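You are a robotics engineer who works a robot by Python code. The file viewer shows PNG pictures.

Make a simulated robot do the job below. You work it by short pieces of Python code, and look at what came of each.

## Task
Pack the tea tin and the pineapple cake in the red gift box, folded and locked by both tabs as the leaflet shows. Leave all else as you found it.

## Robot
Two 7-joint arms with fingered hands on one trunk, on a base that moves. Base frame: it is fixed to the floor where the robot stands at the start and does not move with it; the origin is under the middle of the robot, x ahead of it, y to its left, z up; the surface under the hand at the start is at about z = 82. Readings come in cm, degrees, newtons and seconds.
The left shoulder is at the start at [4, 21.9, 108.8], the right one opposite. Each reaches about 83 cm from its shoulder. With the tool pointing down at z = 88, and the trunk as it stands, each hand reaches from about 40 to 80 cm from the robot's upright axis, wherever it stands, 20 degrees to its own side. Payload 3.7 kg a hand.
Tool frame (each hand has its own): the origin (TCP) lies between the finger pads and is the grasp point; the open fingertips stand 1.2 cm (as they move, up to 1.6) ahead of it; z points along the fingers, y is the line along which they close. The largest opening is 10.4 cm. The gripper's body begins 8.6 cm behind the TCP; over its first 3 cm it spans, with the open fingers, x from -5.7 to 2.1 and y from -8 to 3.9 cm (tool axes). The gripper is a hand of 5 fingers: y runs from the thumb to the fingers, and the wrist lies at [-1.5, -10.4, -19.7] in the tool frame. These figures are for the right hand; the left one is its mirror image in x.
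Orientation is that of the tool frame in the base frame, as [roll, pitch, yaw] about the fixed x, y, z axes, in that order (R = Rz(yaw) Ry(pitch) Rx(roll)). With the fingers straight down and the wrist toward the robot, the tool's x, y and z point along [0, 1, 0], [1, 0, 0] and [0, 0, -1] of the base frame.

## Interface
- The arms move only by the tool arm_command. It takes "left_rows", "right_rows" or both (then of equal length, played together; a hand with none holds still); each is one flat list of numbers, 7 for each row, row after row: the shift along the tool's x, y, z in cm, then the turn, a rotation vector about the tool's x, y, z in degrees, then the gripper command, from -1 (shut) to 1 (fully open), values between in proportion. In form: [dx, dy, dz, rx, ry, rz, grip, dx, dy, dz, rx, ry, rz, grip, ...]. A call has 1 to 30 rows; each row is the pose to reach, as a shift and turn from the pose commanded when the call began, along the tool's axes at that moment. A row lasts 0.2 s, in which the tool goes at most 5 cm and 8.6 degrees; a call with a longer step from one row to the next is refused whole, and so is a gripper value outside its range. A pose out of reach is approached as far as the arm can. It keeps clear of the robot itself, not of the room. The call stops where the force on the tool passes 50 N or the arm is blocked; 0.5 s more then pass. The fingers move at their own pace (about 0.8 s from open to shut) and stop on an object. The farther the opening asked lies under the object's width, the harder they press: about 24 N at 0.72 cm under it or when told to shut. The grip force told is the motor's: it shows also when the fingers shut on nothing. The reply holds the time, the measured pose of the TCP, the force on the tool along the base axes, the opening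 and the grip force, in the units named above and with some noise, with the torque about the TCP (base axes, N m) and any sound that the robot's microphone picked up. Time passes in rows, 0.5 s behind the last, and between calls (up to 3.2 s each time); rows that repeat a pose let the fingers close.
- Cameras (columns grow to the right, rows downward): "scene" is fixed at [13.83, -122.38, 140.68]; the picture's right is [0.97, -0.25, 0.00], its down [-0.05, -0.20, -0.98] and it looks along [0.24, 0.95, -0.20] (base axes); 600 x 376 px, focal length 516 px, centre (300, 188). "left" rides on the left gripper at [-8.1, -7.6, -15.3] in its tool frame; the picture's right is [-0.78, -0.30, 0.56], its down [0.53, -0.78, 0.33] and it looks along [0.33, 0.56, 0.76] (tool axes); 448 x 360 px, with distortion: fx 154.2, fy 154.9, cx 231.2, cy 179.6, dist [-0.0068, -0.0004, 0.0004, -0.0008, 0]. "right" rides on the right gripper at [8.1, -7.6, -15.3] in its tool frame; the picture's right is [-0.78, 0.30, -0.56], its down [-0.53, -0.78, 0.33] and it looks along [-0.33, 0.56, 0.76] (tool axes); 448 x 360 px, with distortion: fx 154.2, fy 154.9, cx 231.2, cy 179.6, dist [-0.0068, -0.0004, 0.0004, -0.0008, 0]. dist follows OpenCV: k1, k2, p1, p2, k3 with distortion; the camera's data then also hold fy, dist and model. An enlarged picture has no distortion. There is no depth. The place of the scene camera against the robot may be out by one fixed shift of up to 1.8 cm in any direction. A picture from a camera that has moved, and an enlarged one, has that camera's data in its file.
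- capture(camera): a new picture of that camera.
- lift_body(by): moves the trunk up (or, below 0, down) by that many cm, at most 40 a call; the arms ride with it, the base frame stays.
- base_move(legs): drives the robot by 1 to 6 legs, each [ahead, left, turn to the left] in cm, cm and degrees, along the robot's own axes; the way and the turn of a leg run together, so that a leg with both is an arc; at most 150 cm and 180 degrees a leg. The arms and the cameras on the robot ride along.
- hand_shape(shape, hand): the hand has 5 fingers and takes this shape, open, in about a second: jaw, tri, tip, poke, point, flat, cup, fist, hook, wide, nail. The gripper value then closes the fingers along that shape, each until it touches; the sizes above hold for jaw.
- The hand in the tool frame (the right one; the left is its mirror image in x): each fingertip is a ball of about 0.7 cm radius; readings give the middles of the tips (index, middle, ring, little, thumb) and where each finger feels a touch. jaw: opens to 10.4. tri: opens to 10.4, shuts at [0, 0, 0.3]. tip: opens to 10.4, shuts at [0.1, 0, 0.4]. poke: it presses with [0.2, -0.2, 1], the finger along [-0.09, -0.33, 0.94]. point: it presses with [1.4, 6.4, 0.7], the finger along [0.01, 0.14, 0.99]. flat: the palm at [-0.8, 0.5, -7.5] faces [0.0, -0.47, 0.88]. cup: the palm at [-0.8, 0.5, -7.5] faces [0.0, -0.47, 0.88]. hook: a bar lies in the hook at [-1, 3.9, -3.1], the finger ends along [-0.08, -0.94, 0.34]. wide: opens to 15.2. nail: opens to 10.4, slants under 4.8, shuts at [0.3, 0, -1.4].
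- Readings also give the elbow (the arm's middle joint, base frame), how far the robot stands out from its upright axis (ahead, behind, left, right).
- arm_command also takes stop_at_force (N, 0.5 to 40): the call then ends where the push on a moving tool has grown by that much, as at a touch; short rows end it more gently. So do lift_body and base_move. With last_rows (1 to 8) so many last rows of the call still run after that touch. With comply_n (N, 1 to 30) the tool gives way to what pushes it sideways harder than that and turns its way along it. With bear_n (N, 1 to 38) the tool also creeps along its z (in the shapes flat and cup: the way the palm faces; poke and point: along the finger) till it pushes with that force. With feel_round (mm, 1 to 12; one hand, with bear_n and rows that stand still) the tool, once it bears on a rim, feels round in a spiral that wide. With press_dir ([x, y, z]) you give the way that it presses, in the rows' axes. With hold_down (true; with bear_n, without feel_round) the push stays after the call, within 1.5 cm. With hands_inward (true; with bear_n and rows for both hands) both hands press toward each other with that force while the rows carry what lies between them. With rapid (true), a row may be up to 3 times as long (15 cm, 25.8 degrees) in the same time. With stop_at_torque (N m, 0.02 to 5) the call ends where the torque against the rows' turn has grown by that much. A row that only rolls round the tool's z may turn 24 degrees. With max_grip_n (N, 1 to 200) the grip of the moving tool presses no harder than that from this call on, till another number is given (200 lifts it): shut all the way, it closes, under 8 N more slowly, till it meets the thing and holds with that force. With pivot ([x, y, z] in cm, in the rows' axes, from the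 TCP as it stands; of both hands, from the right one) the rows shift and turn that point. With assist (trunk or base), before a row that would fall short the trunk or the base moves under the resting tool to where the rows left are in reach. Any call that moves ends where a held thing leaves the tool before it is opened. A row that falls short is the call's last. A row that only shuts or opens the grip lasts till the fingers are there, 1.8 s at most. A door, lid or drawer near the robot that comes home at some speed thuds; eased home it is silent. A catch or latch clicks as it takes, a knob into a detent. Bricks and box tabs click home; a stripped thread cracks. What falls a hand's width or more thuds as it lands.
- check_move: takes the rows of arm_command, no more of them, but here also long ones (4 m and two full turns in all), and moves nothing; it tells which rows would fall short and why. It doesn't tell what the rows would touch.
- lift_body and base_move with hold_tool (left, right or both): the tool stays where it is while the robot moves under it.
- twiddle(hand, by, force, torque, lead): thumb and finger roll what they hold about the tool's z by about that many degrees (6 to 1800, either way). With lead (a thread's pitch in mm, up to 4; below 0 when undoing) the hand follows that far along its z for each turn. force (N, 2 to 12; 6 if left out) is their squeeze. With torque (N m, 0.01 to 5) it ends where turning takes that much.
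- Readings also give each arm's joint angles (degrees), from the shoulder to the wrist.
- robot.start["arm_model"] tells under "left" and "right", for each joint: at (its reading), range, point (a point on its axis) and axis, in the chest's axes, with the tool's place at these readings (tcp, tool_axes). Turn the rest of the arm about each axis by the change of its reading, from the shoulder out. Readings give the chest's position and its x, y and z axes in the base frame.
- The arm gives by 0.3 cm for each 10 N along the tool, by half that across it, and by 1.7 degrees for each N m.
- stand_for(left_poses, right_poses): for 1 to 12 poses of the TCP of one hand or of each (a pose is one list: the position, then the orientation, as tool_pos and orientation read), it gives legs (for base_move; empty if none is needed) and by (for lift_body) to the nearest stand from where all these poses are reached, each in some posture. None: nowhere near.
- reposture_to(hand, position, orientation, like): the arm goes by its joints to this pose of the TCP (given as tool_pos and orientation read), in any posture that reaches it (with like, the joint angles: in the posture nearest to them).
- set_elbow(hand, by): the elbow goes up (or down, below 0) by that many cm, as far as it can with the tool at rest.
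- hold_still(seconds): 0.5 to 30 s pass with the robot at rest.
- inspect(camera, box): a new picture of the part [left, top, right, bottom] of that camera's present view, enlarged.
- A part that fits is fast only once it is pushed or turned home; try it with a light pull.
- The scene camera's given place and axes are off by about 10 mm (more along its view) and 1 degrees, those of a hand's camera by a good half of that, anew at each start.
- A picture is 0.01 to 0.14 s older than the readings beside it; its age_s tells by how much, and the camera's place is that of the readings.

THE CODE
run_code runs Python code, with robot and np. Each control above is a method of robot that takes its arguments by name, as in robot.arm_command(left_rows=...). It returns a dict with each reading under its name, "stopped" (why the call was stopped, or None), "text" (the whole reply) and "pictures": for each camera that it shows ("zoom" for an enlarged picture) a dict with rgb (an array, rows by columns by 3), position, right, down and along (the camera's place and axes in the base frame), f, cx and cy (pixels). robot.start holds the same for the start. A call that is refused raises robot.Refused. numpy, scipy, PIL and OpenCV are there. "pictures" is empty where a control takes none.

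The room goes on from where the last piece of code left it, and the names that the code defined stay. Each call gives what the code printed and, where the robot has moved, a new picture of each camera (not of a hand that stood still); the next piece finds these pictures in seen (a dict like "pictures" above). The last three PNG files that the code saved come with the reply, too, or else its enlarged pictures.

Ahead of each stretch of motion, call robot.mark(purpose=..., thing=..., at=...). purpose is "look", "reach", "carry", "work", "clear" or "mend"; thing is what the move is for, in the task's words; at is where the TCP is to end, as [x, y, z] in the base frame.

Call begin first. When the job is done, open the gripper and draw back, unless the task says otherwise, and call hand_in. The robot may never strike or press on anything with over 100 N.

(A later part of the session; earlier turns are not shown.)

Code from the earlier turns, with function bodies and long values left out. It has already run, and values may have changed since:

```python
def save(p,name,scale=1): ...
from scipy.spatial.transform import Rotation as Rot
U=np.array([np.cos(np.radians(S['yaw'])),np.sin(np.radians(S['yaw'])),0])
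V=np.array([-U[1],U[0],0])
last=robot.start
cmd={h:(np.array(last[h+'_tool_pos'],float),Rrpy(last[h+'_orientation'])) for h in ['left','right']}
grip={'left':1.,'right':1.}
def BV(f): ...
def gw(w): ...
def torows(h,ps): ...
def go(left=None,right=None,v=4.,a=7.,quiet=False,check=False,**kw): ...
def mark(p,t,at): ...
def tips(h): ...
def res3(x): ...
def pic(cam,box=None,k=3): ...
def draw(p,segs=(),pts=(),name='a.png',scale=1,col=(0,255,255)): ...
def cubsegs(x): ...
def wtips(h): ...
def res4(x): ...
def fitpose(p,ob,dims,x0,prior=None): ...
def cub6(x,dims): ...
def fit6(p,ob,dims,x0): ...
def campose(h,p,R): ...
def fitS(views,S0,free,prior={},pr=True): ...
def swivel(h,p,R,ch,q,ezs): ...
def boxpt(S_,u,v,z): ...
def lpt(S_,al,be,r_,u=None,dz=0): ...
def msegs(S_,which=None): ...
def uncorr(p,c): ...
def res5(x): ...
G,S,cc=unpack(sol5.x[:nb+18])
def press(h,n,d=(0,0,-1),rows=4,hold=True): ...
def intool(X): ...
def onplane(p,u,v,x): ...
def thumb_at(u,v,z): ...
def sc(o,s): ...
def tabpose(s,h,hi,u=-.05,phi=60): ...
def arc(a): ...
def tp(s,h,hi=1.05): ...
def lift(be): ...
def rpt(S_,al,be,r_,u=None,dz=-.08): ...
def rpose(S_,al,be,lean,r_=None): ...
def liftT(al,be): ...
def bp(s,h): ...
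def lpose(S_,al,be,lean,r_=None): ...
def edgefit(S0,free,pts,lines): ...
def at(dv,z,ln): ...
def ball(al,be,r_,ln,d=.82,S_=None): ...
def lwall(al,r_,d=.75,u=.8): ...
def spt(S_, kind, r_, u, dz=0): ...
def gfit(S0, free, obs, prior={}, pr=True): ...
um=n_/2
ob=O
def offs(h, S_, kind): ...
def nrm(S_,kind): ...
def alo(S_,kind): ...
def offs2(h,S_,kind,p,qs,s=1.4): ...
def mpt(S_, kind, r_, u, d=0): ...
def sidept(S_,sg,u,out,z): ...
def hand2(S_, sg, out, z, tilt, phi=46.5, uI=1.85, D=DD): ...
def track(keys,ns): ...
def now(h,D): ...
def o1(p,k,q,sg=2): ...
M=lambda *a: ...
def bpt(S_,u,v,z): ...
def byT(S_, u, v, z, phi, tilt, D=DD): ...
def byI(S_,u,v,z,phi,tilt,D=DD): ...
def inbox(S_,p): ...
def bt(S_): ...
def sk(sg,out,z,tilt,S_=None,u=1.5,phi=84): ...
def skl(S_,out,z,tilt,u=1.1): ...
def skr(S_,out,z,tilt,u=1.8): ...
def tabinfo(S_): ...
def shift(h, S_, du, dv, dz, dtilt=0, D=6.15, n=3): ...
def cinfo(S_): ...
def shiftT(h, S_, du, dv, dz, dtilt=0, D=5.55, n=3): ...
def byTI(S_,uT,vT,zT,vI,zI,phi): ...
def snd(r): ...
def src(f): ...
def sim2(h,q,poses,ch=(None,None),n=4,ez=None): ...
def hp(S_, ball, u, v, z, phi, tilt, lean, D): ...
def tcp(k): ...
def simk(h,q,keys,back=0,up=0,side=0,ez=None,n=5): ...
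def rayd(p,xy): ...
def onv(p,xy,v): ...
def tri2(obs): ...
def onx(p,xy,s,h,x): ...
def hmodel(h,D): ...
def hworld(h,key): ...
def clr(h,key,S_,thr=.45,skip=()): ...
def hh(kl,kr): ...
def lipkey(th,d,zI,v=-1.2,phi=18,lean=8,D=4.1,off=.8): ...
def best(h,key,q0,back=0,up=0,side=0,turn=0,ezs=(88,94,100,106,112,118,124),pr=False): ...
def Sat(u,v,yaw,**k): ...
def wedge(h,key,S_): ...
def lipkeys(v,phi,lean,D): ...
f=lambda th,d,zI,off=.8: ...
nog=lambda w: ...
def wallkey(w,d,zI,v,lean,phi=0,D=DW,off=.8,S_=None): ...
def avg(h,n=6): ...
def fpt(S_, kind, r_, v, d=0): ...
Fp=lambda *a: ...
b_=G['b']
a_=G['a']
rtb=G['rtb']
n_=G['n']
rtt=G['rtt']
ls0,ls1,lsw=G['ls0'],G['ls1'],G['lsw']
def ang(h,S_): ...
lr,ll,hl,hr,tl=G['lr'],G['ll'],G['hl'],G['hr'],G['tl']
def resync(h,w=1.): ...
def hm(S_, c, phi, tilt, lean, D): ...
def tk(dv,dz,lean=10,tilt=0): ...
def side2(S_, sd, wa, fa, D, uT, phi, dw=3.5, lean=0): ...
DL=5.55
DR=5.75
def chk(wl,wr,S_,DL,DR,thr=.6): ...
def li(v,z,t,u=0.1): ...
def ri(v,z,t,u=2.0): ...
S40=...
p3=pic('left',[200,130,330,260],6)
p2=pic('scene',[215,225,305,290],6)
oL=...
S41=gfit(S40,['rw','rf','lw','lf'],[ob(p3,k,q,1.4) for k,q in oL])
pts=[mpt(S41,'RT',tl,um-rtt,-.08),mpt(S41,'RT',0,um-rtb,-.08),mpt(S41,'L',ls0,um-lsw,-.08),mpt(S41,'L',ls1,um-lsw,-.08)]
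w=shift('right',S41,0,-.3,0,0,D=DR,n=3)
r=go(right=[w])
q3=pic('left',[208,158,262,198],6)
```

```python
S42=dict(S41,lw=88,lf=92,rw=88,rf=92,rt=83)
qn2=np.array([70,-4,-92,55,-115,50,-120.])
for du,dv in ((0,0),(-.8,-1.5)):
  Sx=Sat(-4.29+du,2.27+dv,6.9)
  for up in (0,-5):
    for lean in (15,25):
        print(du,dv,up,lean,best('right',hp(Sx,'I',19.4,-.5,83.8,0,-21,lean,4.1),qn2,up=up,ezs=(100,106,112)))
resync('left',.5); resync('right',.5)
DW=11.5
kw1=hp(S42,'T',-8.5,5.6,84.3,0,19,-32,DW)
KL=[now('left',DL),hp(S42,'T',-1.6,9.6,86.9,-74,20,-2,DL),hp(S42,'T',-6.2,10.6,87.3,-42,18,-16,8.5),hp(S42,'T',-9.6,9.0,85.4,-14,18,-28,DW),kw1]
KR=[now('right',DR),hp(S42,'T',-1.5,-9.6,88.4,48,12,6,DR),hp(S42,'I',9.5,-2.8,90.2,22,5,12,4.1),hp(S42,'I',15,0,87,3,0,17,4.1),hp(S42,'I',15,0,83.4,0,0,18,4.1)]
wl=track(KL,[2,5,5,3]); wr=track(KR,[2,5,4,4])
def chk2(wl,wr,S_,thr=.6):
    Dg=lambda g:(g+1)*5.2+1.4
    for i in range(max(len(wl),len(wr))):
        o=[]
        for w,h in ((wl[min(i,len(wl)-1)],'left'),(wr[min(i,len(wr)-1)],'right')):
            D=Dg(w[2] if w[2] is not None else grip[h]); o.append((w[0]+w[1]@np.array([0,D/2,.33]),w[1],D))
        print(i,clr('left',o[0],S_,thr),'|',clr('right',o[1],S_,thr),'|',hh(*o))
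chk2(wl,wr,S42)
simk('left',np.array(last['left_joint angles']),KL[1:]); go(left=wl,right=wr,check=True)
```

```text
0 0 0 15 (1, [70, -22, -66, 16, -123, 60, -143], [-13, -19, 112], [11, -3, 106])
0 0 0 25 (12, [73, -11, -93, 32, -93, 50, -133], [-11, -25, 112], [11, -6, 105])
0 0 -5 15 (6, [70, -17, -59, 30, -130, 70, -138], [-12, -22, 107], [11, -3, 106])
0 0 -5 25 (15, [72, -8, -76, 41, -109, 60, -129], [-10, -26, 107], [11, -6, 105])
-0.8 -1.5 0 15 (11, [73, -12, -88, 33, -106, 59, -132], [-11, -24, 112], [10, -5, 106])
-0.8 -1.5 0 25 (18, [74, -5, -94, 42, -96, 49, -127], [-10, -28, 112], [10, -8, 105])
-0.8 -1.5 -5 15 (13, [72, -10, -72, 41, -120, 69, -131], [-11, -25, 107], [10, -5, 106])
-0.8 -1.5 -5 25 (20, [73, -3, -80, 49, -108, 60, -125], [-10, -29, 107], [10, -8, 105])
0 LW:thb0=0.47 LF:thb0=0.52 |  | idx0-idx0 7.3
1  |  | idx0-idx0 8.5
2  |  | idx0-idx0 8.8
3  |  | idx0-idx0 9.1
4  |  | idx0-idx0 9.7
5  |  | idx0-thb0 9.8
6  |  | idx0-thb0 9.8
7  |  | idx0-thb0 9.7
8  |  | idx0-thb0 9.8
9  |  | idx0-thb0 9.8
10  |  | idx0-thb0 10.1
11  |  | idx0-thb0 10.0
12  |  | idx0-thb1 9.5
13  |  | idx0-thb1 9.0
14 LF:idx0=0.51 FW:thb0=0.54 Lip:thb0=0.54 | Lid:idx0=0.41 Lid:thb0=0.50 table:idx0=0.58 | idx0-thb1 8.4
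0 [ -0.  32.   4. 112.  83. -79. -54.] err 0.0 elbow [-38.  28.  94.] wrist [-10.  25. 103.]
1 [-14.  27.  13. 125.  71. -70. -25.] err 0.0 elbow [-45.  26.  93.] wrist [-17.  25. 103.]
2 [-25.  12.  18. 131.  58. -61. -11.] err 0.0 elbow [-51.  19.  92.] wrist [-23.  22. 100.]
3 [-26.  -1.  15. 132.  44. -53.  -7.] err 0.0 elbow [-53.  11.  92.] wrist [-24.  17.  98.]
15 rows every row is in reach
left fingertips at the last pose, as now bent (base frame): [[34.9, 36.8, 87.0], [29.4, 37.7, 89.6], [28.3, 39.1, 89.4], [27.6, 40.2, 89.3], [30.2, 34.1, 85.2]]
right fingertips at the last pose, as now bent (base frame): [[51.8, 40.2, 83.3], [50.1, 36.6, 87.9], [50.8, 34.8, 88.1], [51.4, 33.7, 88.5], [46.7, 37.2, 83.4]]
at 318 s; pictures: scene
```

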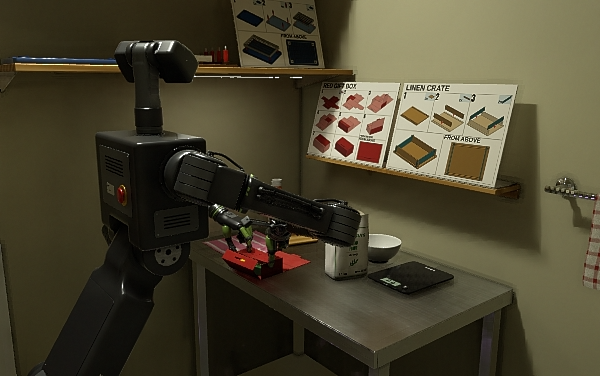

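```python
wr=[(a,b,(None if i<2 else gw(2.7)),1) for i,(a,b,_,_) in enumerate(wr)]
mark('reach','front wall of the red gift box',wl[-1][0])
r=go(left=wl,right=wr); snd(r)
cR0=cmd['right']
if not r['stopped']:
    mark('work','hold the red gift box by its lid',cmd['right'][0])
    r=press('right',12,rows=3)
bt(S42)
p3=pic('left',[195,110,375,270],5); draw(p3,msegs(S42),pts=wtips('left'),name='a.png',scale=1.2)
p2=pic('scene',[205,225,315,295],6); save(p2,'c.png',1.6)
```

```text
t 321.2 stopped None
left tcp [-8.06  7.78 86.27] err [ 0.05  0.16 -0.17] 0.1 F [-0.2  0.4  0.1] w 9.32 g 0.1 elbow [-53.  16.  93.] q [-28   8  10 132  41 -46   3]
right tcp [ 8.67  3.58 83.47] err [ 0.09 -0.13 -0.24] 0.2 F [0.5 1.4 0.6] w 2.8 g 0.0 elbow [-13. -32. 106.] q [  60    2  -85   72 -150   56 -100]
  > left joints allow a turn about the tool's z of: [300.0, -20.0]
  > right joints allow a turn about the tool's z of: [60.0, -40.0]
SOUND {} []
t 322.3 stopped None
right tcp [ 8.73  3.8  83.38] err [0. 0. 0.] 0.0 F [-0.6 -2.4 14.5] w 2.87 g 0.1 elbow [-13. -32. 106.] q [  60    2  -85   72 -150   55 -100]
  > left_mean force: [0.1, -0.06, 0.34]
  > right_mean force: [0.0, -1.22, 7.92]
  > right_still pressing with: 12
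  > right_touch: [[-0.57, 2.25, 1.07], -, -, -, [-0.62, -2.35, 1.15]]
  > right joints allow a turn about the tool's z of: [50.0, -40.0]
left [[2.06, 5.64, 88.05], [-8.84, 5.65, 84.39]]
right [[15.14, 0.1, 82.98], [10.98, 0.01, 83.06]]
at 328 s; pictures: scene, right, left, a.png, c.png
```

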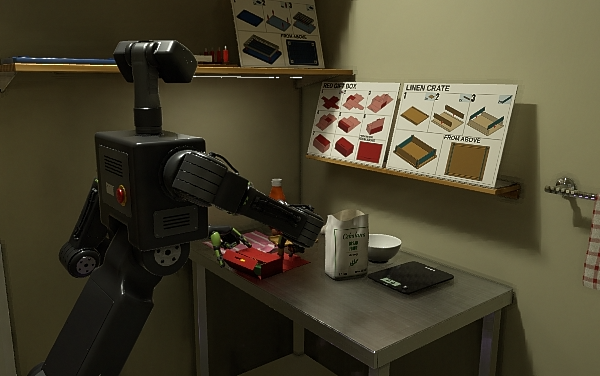

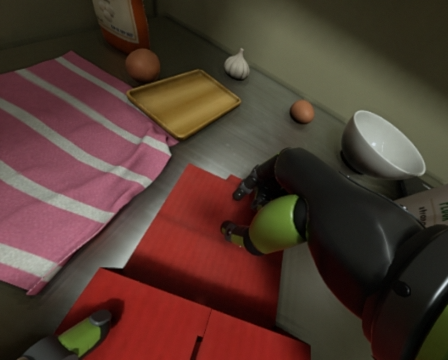

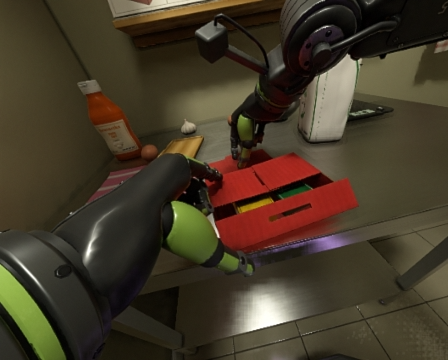

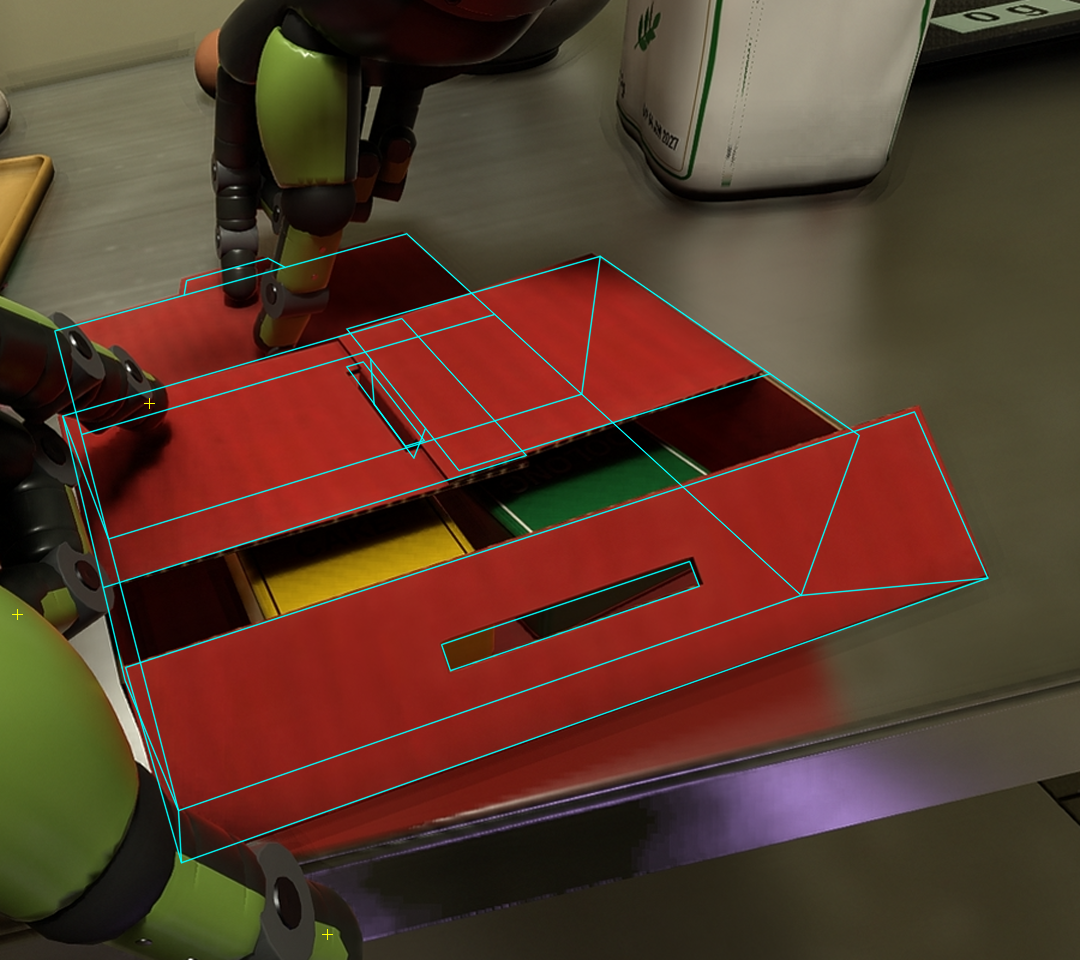

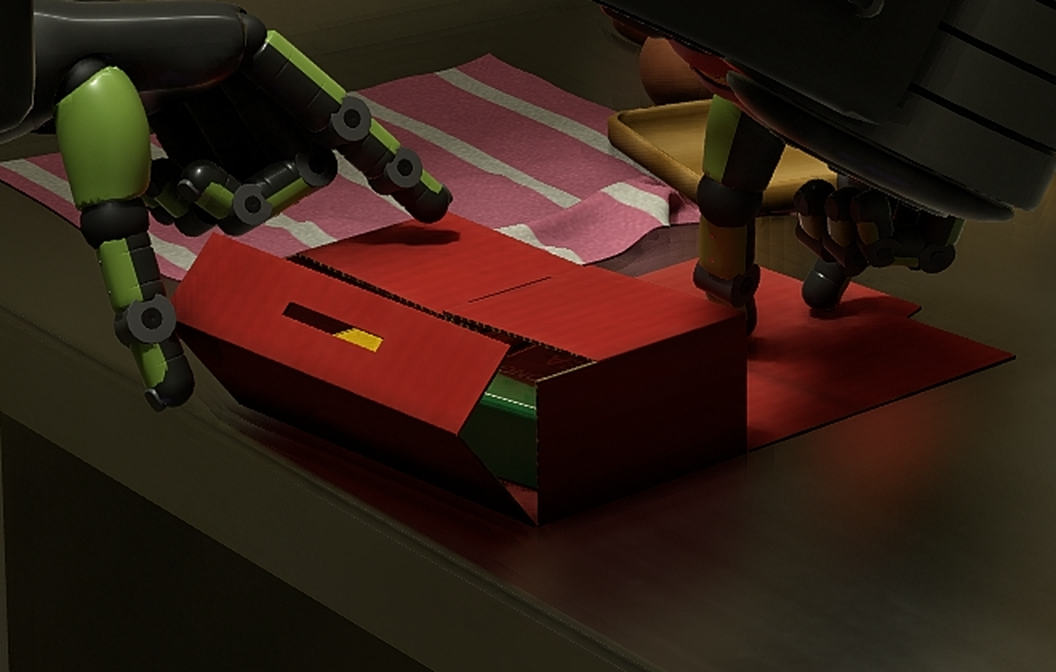

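```python
resync('left',.5)
S43=dict(S42,lw=88,lf=92,rw=90,rf=90)
KL=[now('left',DW),wallkey(62,4.1,88.0,5.9,-35,D=DW,S_=S43),hp(S43,'T',-6.1,6.2,86.05,0,9.5,-38,DW),hp(S43,'T',-5.75,6.3,86.25,0,7.5,-40,DW),hp(S43,'T',-5.78,6.4,86.3,0,-2.4,-40,DW)]
for k,w_ in zip(KL[1:],(62,78,85,85)): print(inbox(S43,k[0]).round(2),clr('left',k,dict(S43,fw=w_)),hh(k,now('right',4.1)))
mark('work','front wall of the red gift box',tcp(KL[-1])[0])
r=go(left=nog(track(KL,[3,2,2,3]))); bt(S43); print(r.get('left_touch'))
if np.linalg.norm(r['left_ft_force'])<4:
    r=go(left=[(cmd['left'][0],cmd['left'][1],gw(8.3),1)],max_grip_n=8); bt(S43); print(r['left_fingertips'])
p3=pic('left',[205,135,365,275],6); draw(p3,msegs(dict(S43,fw=90,fl=88)),name='a.png',scale=1.2)
p2=pic('scene',[215,235,305,290],6); save(p2,'c.png',2.)
```

```text
[ 4.11  5.9  88.  ] FW:thb0=-0.20 Lip:thb0=-0.20 idx0-thb1 7.6
[ 5.25  6.2  87.95] FW:thb0=-0.03 Lip:thb0=0.01 idx0-thb1 7.1
[ 5.66  6.3  87.75] FW:thb0=0.11 Lip:thb0=0.22 idx0-thb1 7.0
[ 5.72  6.4  85.82] FW:thb0=0.10 Lip:thb0=0.10 idx0-thb0 6.8
t 332.1 stopped None
left tcp [-5.    8.8  86.32] err [ 0.1  -0.03  0.01] 0.2 F [-1.9 -0.3  1.3] w 9.01 g 0.2 elbow [-44.  22.  91.] q [-11  19   9 123  48 -69  25]
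  > left_touch: [-, -, -, -, [-0.11, -4.91, -0.45]]
  > right_still pressing with: 12
  > right_touch: [-, -, -, -, [-0.6, -2.33, 1.09]]
  > left joints allow a turn about the tool's z of: [200.0, -60.0]
left [[5.71, 6.39, 85.86], [-5.43, 6.36, 86.42]]
right [[15.21, 0.12, 83.02], [11.05, 0.03, 83.12]]
[None, None, None, None, [-0.11, -4.91, -0.45]]
t 333.5 stopped None
left tcp [-5.04  8.82 86.36] err [ 0.07 -0.01  0.05] 0.2 F [-2.9  0.4  1.6] w 8.8 g 8.0 elbow [-44.  22.  91.] q [-11  19   9 123  48 -69  25]
  > left_mean force: [-2.26, -1.47, 1.22]
  > left_touch: [[-0.03, 4.46, -0.67], -, -, -, [-0.14, -4.67, -0.47]]
  > right_mean force: [1.06, -1.32, 11.23]
  > right_still pressing with: 12
  > right_touch: [-, -, -, -, [-0.63, -2.25, 1.08]]
  > left joints allow a turn about the tool's z of: [200.0, -60.0]
left [[5.01, 6.23, 85.76], [-5.28, 6.27, 86.42]]
right [[15.26, 0.14, 82.99], [11.1, 0.05, 83.07]]
[[-0.03, 4.99, 0.53], [1.0, -0.43, -5.26], [2.52, -0.7, -6.11], [3.67, -0.77, -6.72], [-0.15, -5.32, 0.35]]
at 333 s; pictures: scene, left, a.png, c.png
```

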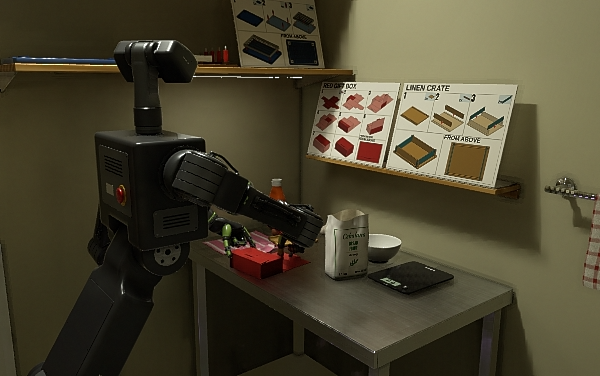

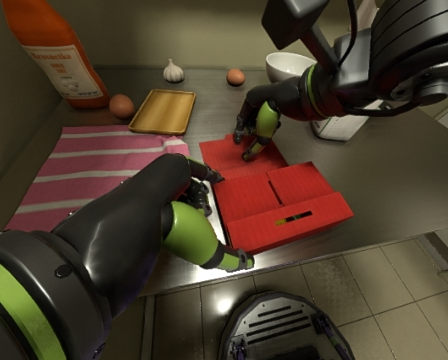

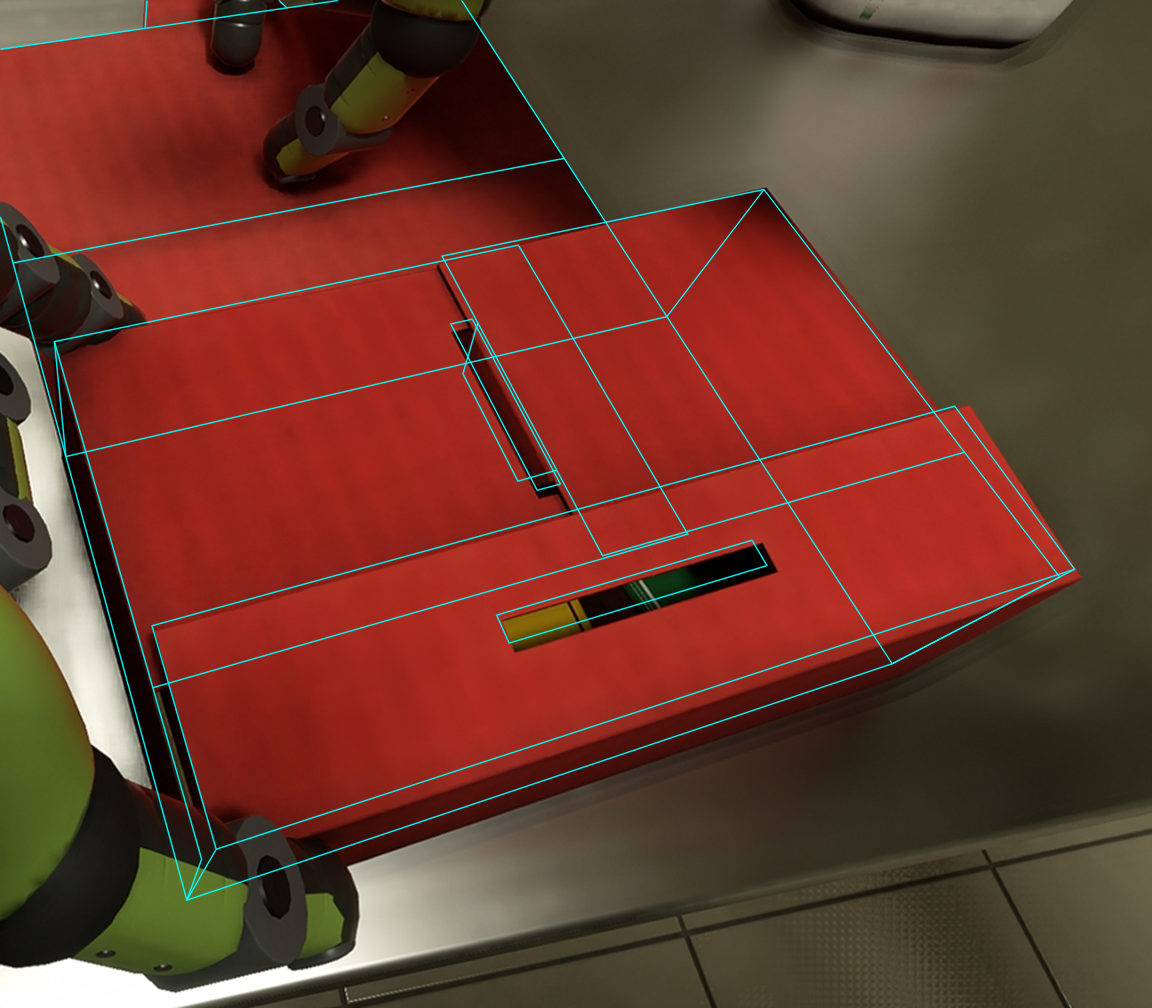

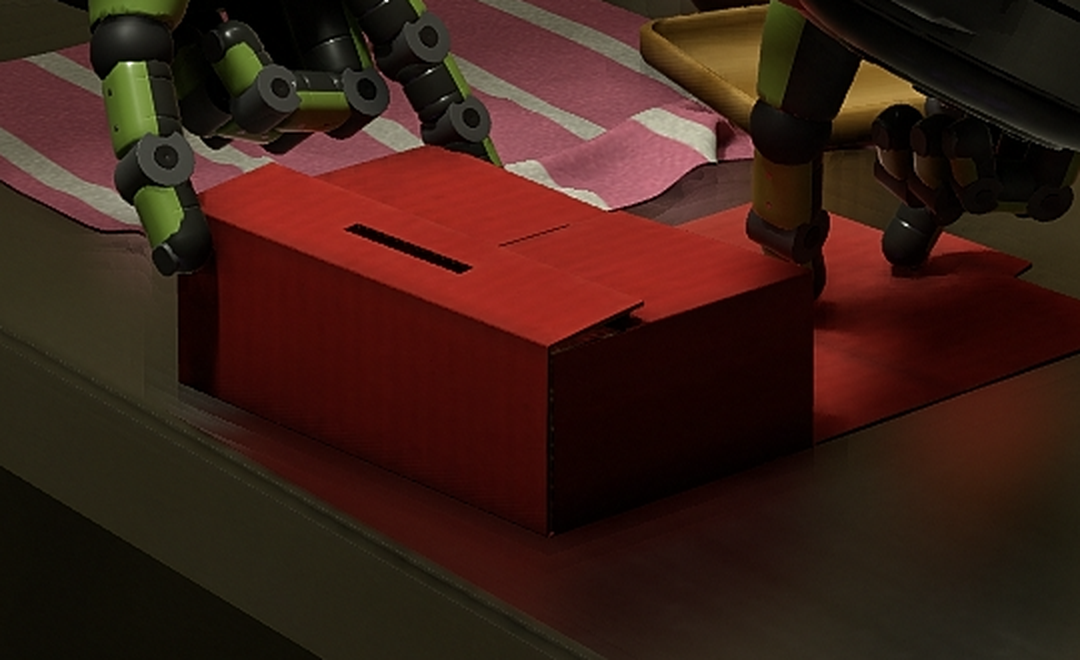

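```python
pR,RR=cmd['right']; pL_,RL_=cmd['left']
piv=bpt(S43,-a_,0,82.04); vb=Rot.from_euler('z',S43['yaw'],degrees=True).as_matrix()[:,1]
tr=-U*.4-V*2.0
def pitched(t,ang=6.5):
    Q=Rot.from_rotvec(-vb*np.radians(ang*t)).as_matrix(); return (piv+Q@(pL_-piv)+tr*t+np.array([0,0,.05*t]),Q@RL_,None,1)
wl=[(pL_,RL_,None,1)]*3+[pitched(t) for t in np.arange(1,8)/7]
Sx=Sat(-4.69,.27,6.9)
kh=hp(Sx,'I',19.5,-.4,87.2,0,-19,24,4.1)
wr=[(pR+np.array([0,0,z]),RR,None,1) for z in (1.2,2.8,4.2)]+[(*tcp(kh),None,7)]
mark('work','tip the red gift box to raise its lid',wl[-1][0])
r=go(left=wl,right=wr); bt(Sx); print(r['left_fingertips'])
p3=pic('left',[185,105,365,275],5); save(p3,'a.png',1.2)
p4=pic('right',[130,150,310,330],5); save(p4,'b.png',1.2)
p2=pic('scene',[215,225,325,295],6); save(p2,'c.png',1.6)
```

```text
t 336.7 stopped None
left tcp [-5.92  6.84 86.84] err [0.09 0.07 0.  ] 0.2 F [0.1 0.1 0.7] w 8.85 g 7.8 elbow [-47.  20.  92.] q [-16  16   8 128  44 -62  21]
right tcp [12.82  1.66 87.49] err [-0.09 -0.2  -0.66] 0.5 F [-0.1  0.6  0.1] w 2.62 g 0.0 elbow [-11. -29. 110.] q [  68   -2  -74   49 -116   60 -126]
  > left_touch: [[0.08, 4.63, 0.54], -, -, -, [-0.07, -4.36, 0.07]]
  > left joints allow a turn about the tool's z of: [210.0, -70.0]
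  > right joints allow a turn about the tool's z of: [30.0, -30.0]
left [[4.65, 6.37, 86.78], [-5.35, 6.36, 86.41]]
right [[19.34, -0.56, 86.44], [15.38, -0.53, 87.89]]
[[0.04, 5.06, 0.51], [0.92, -0.3, -5.89], [2.52, -0.4, -6.47], [3.68, -0.55, -7.04], [-0.19, -4.94, 0.27]]
at 337 s; pictures: scene, right, left, a.png, b.png, c.png
```

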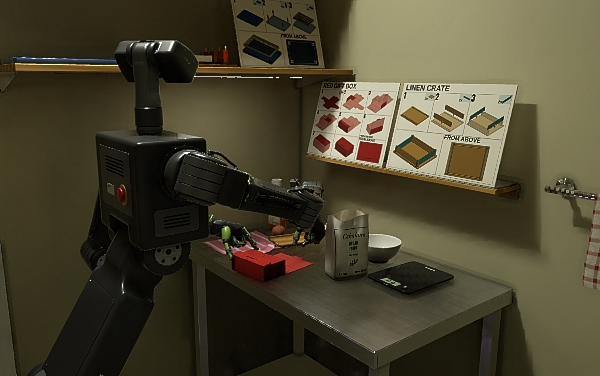

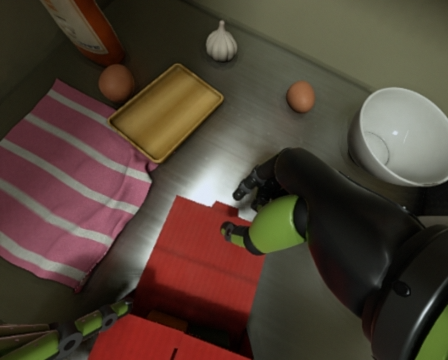

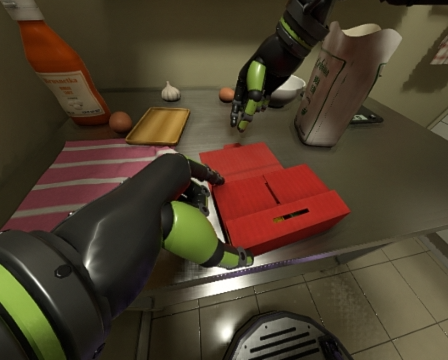

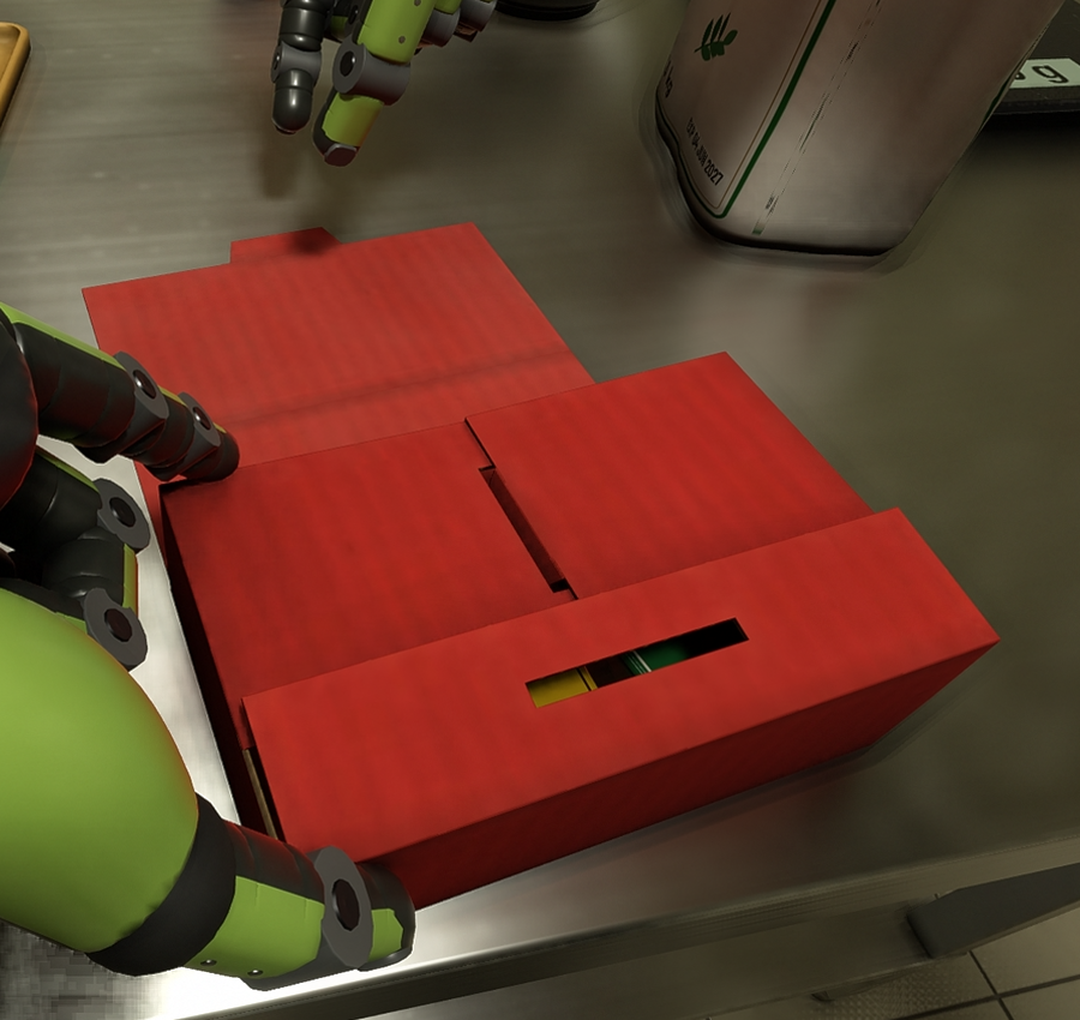

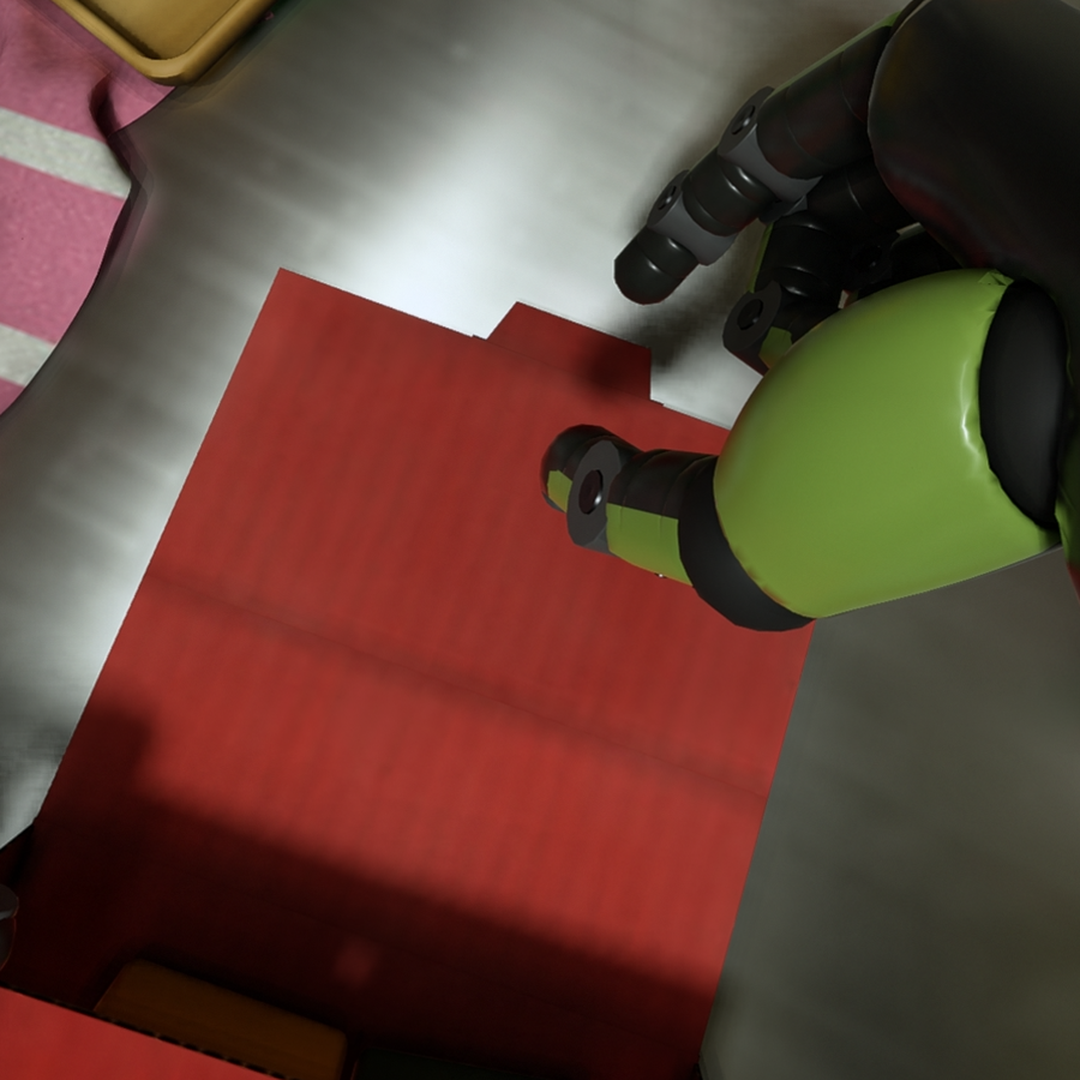

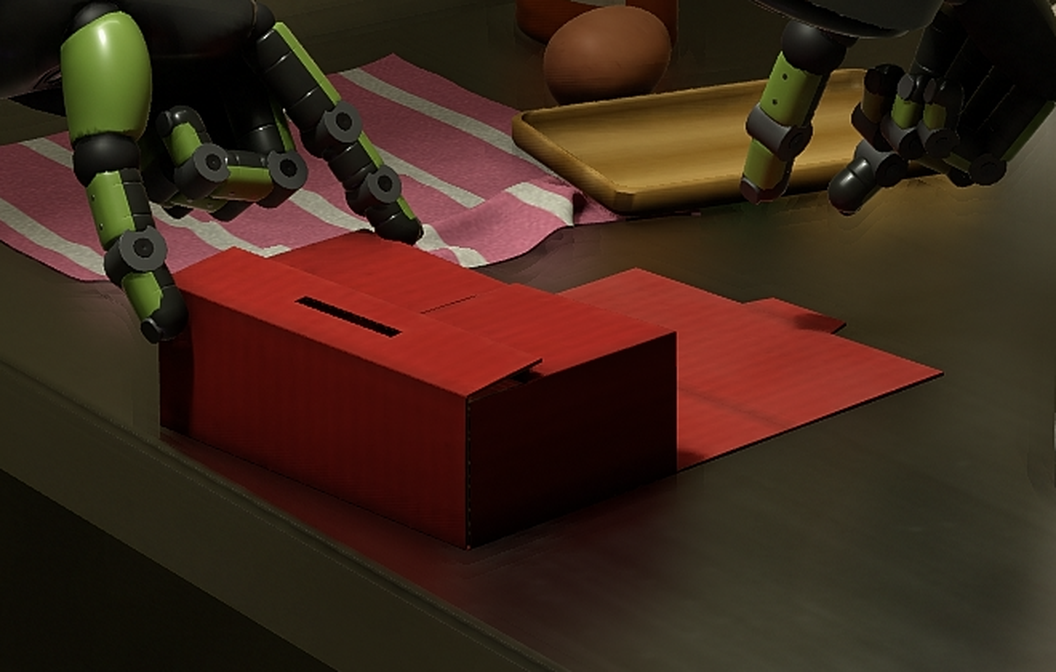

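```python
print('L iDIP',onx(p3,(200,418),1.2,'left',-.8),'iPIP',onx(p3,(143,382),1.2,'left',-1.1),'tIP',onx(p3,(345,901),1.2,'left',-.75))
p5=pic('right',[0,290,150,360],6); save(p5,'b.png',1.3)
oL=[(Fp('Lip',G['lip'],-b_,-.08),(900,507)),(Fp('Lip',G['lip'],b_,-.08),(243,699)),(Fp('Lip',0,-b_,-.08),(1000,640)),(Fp('Lip',G['fs1'],G['fsw'],-.08),(526,682)),(Fp('Lip',G['fs1'],-G['fsw'],-.08),(737,618)),(Fp('Lid',G['lid'],b_,.08),(82,289)),(Fp('Lid',G['lid'],-b_,.08),(473,222)),(M('R',0,a_,-.08),(725,351)),(M('R',lr,a_,-.08),(467,417)),(M('L',0,a_,-.08),(160,485)),(M('L',ls0,um+lsw,-.08),(479,469))]
oR=[(Fp('Lid',G['lid'],b_,.08),(280,268)),(Fp('BT',tl,G['btt'],.08),(518,302)),(Fp('BT',tl,-G['btt'],.08),(651,350))]
S44=gfit(dict(Sx,fw=89,fl=86,lw=90,lf=90,rw=90,rf=90,rt=83),['x','y','yaw','pitch','fw','fl','lw','lf','rw','rf'],[ob(p3,k,q,1.2) for k,q in oL]+[ob(p4,k,q,1.2) for k,q in oR]); bt(S44); tabinfo(S44); print(ang('left',S44))
```

```text
L iDIP [-0.8   4.94 -1.3 ] iPIP [-1.1   4.57 -3.59] tIP [-0.75 -4.97 -1.64]
x=38.47 y=30.21 yaw=30.80 pitch=-0.17 fw=89.34 fl=84.10 lw=87.14 lf=94.15 rw=91.13 rf=90.00 | centre [-4.75  0.25 82.2 ] turn 7.3 [0.0, 1.4, 0.9, -4.0, 0.7, -0.0, 0.6, -0.6, -0.7, 0.4, 4.0, -0.6, 3.1, 1.1, 0.2, 3.4, 0.0, 0.0, 0.7, -0.3, -1.4, -0.3, -0.9, -2.9, -2.8, -0.9, -2.5, 0.1]
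left [[4.77, 6.35, 86.78], [-5.23, 6.41, 86.41]]
right [[19.4, -0.69, 86.44], [15.44, -0.63, 87.89]]
hinge along left flap 7.75 above it 0.20; tip along left flap 7.66 above it -0.95; slot 7.35..7.81
[ -0.5   4.  -39.8]
at 337 s; pictures: b.png
```

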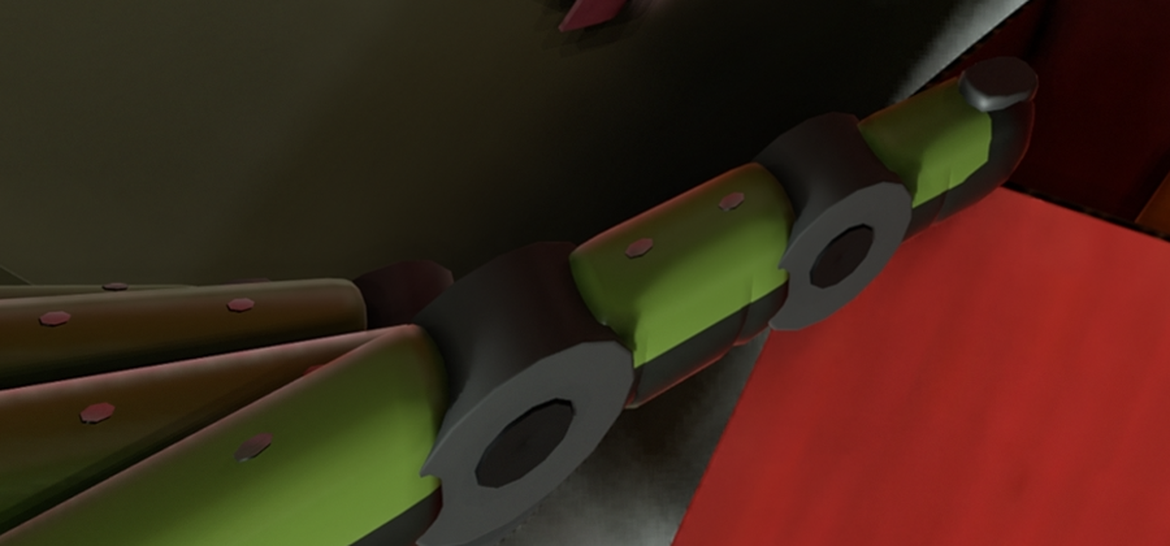

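```python
resync('left',.5); resync('right',1.)
S44['pitch']=0
k1=hm(S44,(-.12,6.3,86.45),0,-11.3,-36,10.9)
print(inbox(S44,k1[0]).round(2),inbox(S44,k1[0]-k1[1][:,1]*10.9).round(2),clr('left',k1,dict(S44,fw=85)))
mark('mend','tip the red gift box to raise its lid',tcp(k1)[0])
r=go(left=[(cmd['left'][0],cmd['left'][1],gw(9.6),1),(*tcp(k1),None,4)]); bt(S44); print(r.get('left_touch'))
r=go(left=[(cmd['left'][0],cmd['left'][1],gw(7.9),1)],max_grip_n=7); bt(S44); print(r['left_fingertips'])
p3=pic('left',[205,135,365,295],6); draw(p3,msegs(S44),name='a.png',scale=1.1)
p2=pic('scene',[215,225,325,295],6); save(p2,'c.png',1.6)
```

```text
[ 5.22  6.3  85.38] [-5.46  6.3  87.52] LW:idx1=0.38 LF:idx0=0.29 FW:thb0=-0.15 Lip:thb0=-0.15
t 338.6 stopped None
left tcp [-5.63  6.86 86.58] err [ 0.02  0.18 -0.13] 0.4 F [ 0.7 -0.4  1.4] w 9.33 g 0.0 elbow [-41.  22.  91.] q [ -5  19   4 125  41 -82  35]
  > left_touch: [[0.08, 4.27, -1.16], -, -, -, [0.14, -4.71, 0.53]]
  > left joints allow a turn about the tool's z of: [210.0, -50.0]
left [[5.34, 6.61, 85.18], [-5.27, 6.35, 87.55]]
right [[19.57, -0.67, 86.38], [15.61, -0.61, 87.83]]
[[0.08, 4.27, -1.16], None, None, None, [0.14, -4.71, 0.53]]
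t 339.7 stopped None
left tcp [-5.63  6.72 86.88] err [0.01 0.04 0.17] 0.5 F [1.3 0.3 4.5] w 9.11 g 6.8 elbow [-41.  22.  91.] q [ -5  19   4 125  41 -83  35]
  > left_mean force: [0.26, 0.55, 2.64]
  > left_touch: [[-0.14, 3.61, -0.88], -, -, -, [-0.01, -4.78, 0.81]]
  > right_mean force: [0.02, -0.19, 0.1]
  > left joints allow a turn about the tool's z of: [210.0, -50.0]
left [[4.34, 6.11, 85.58], [-4.78, 6.12, 87.75]]
right [[19.55, -0.67, 86.38], [15.59, -0.61, 87.83]]
[[-0.1, 4.57, 0.55], [0.78, -0.42, -5.5], [2.55, -0.56, -6.33], [3.61, -0.71, -6.87], [-0.28, -4.81, 0.34]]
at 340 s; pictures: scene, left, a.png, c.png
```

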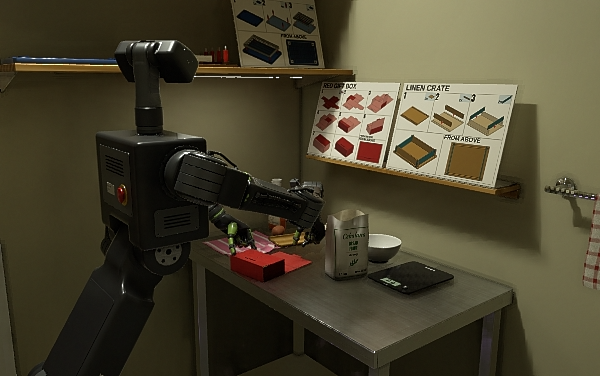

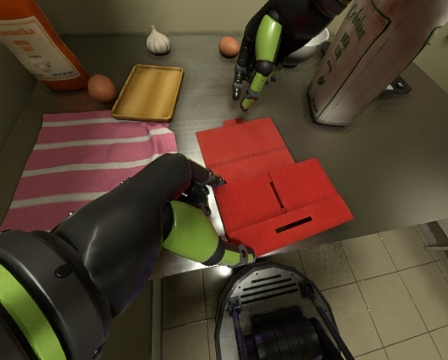

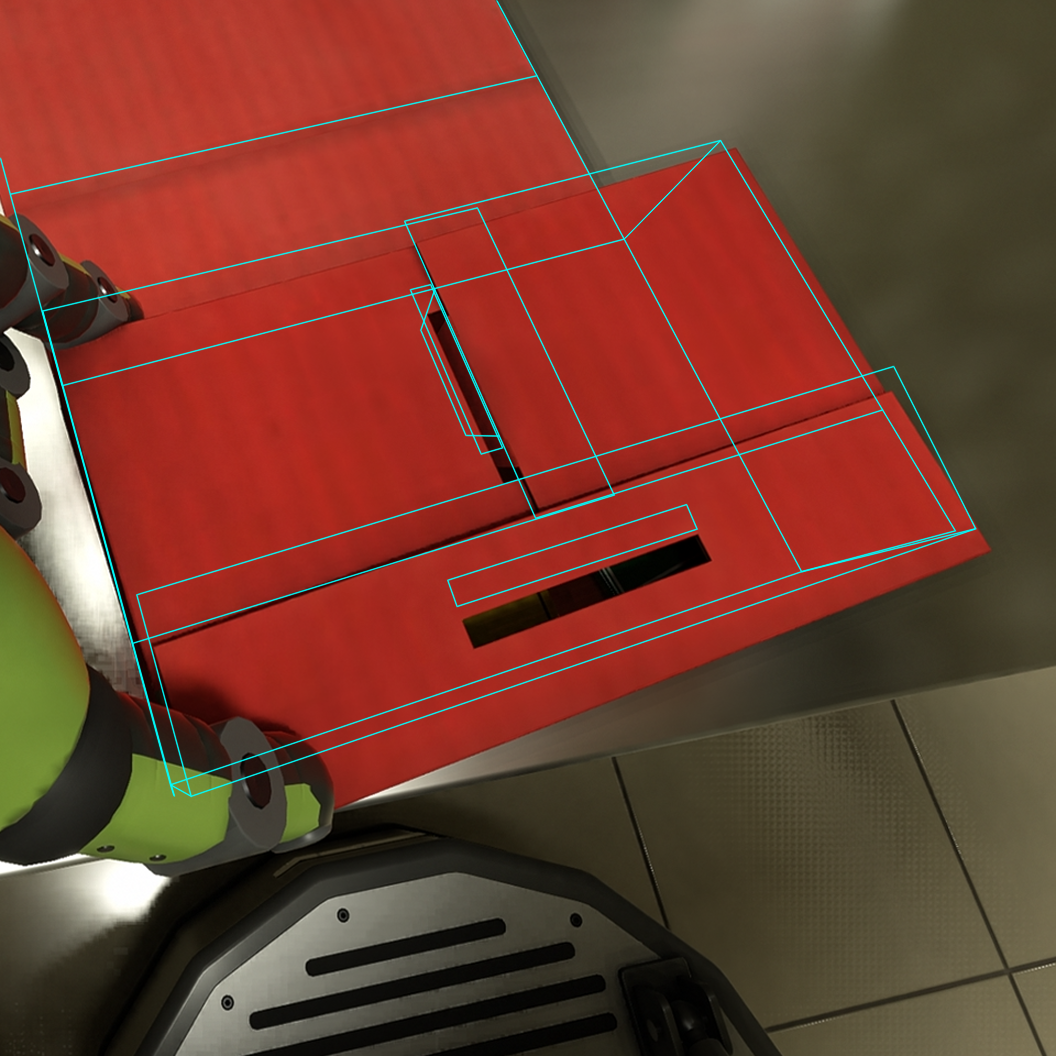

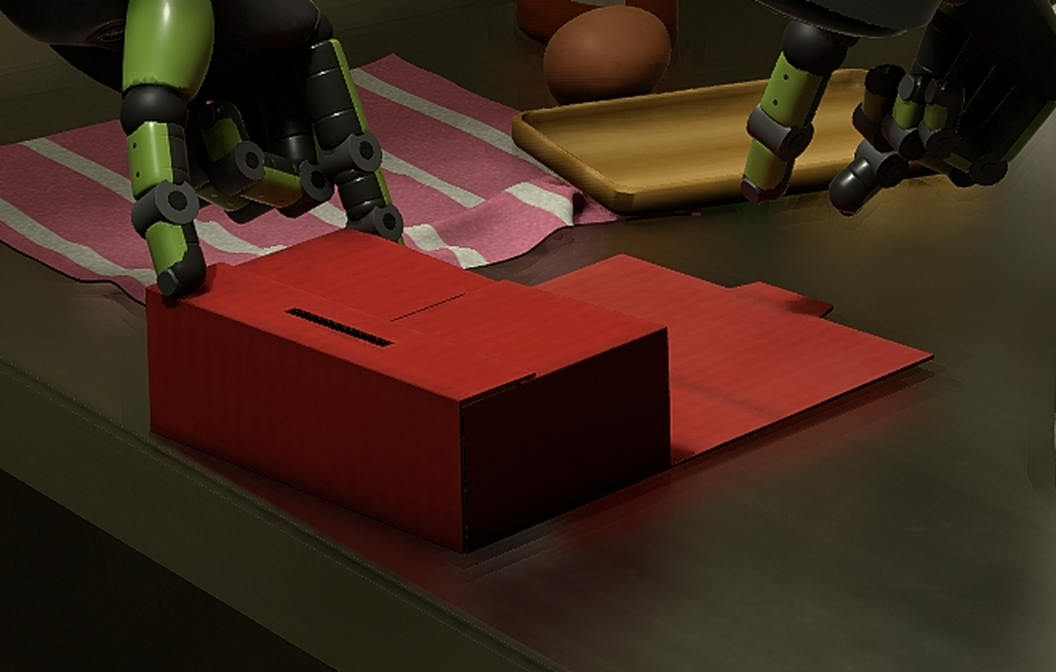

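```python
pL_,RL_=cmd['left']; piv=bpt(S44,-a_-.15,0,82.04); vb=Rot.from_euler('z',S44['yaw'],degrees=True).as_matrix()[:,1]; tr=np.zeros(3)
wl=[(*pitched(t,4.8)[:2],None,1) for t in np.arange(1,6)/5]
wl=[(p-np.array([0,0,.05*(i+1)/5]),R,g,n) for i,(p,R,g,n) in enumerate(wl)]
mark('work','tip the red gift box to raise its lid',wl[-1][0])
r=go(left=wl); bt(S44); print(r['left_fingertips'])
p3=pic('left',[185,105,365,275],5); save(p3,'a.png',1.2)
p4=pic('right',[130,150,310,330],5); save(p4,'b.png',1.2)
p2=pic('scene',[215,225,325,295],6); save(p2,'c.png',1.6)
```

```text
t 341.2 stopped None
left tcp [-5.98  6.74 87.16] err [0.06 0.11 0.08] 0.7 F [1.9 0.6 5.2] w 9.08 g 7.0 elbow [-43.  21.  91.] q [ -8  18   5 128  40 -78  33]
  > left_touch: [[-0.27, 3.5, -0.88], -, -, -, [0.02, -5.02, 0.89]]
  > left joints allow a turn about the tool's z of: [210.0, -50.0]
left [[4.01, 6.26, 86.11], [-5.28, 6.06, 87.63]]
right [[19.54, -0.68, 86.39], [15.58, -0.63, 87.84]]
[[0.03, 4.5, 0.6], [0.69, -0.28, -5.87], [2.69, -0.37, -6.58], [3.66, -0.63, -7.15], [-0.36, -4.9, 0.43]]
at 341 s; pictures: scene, left, a.png, b.png, c.png
```

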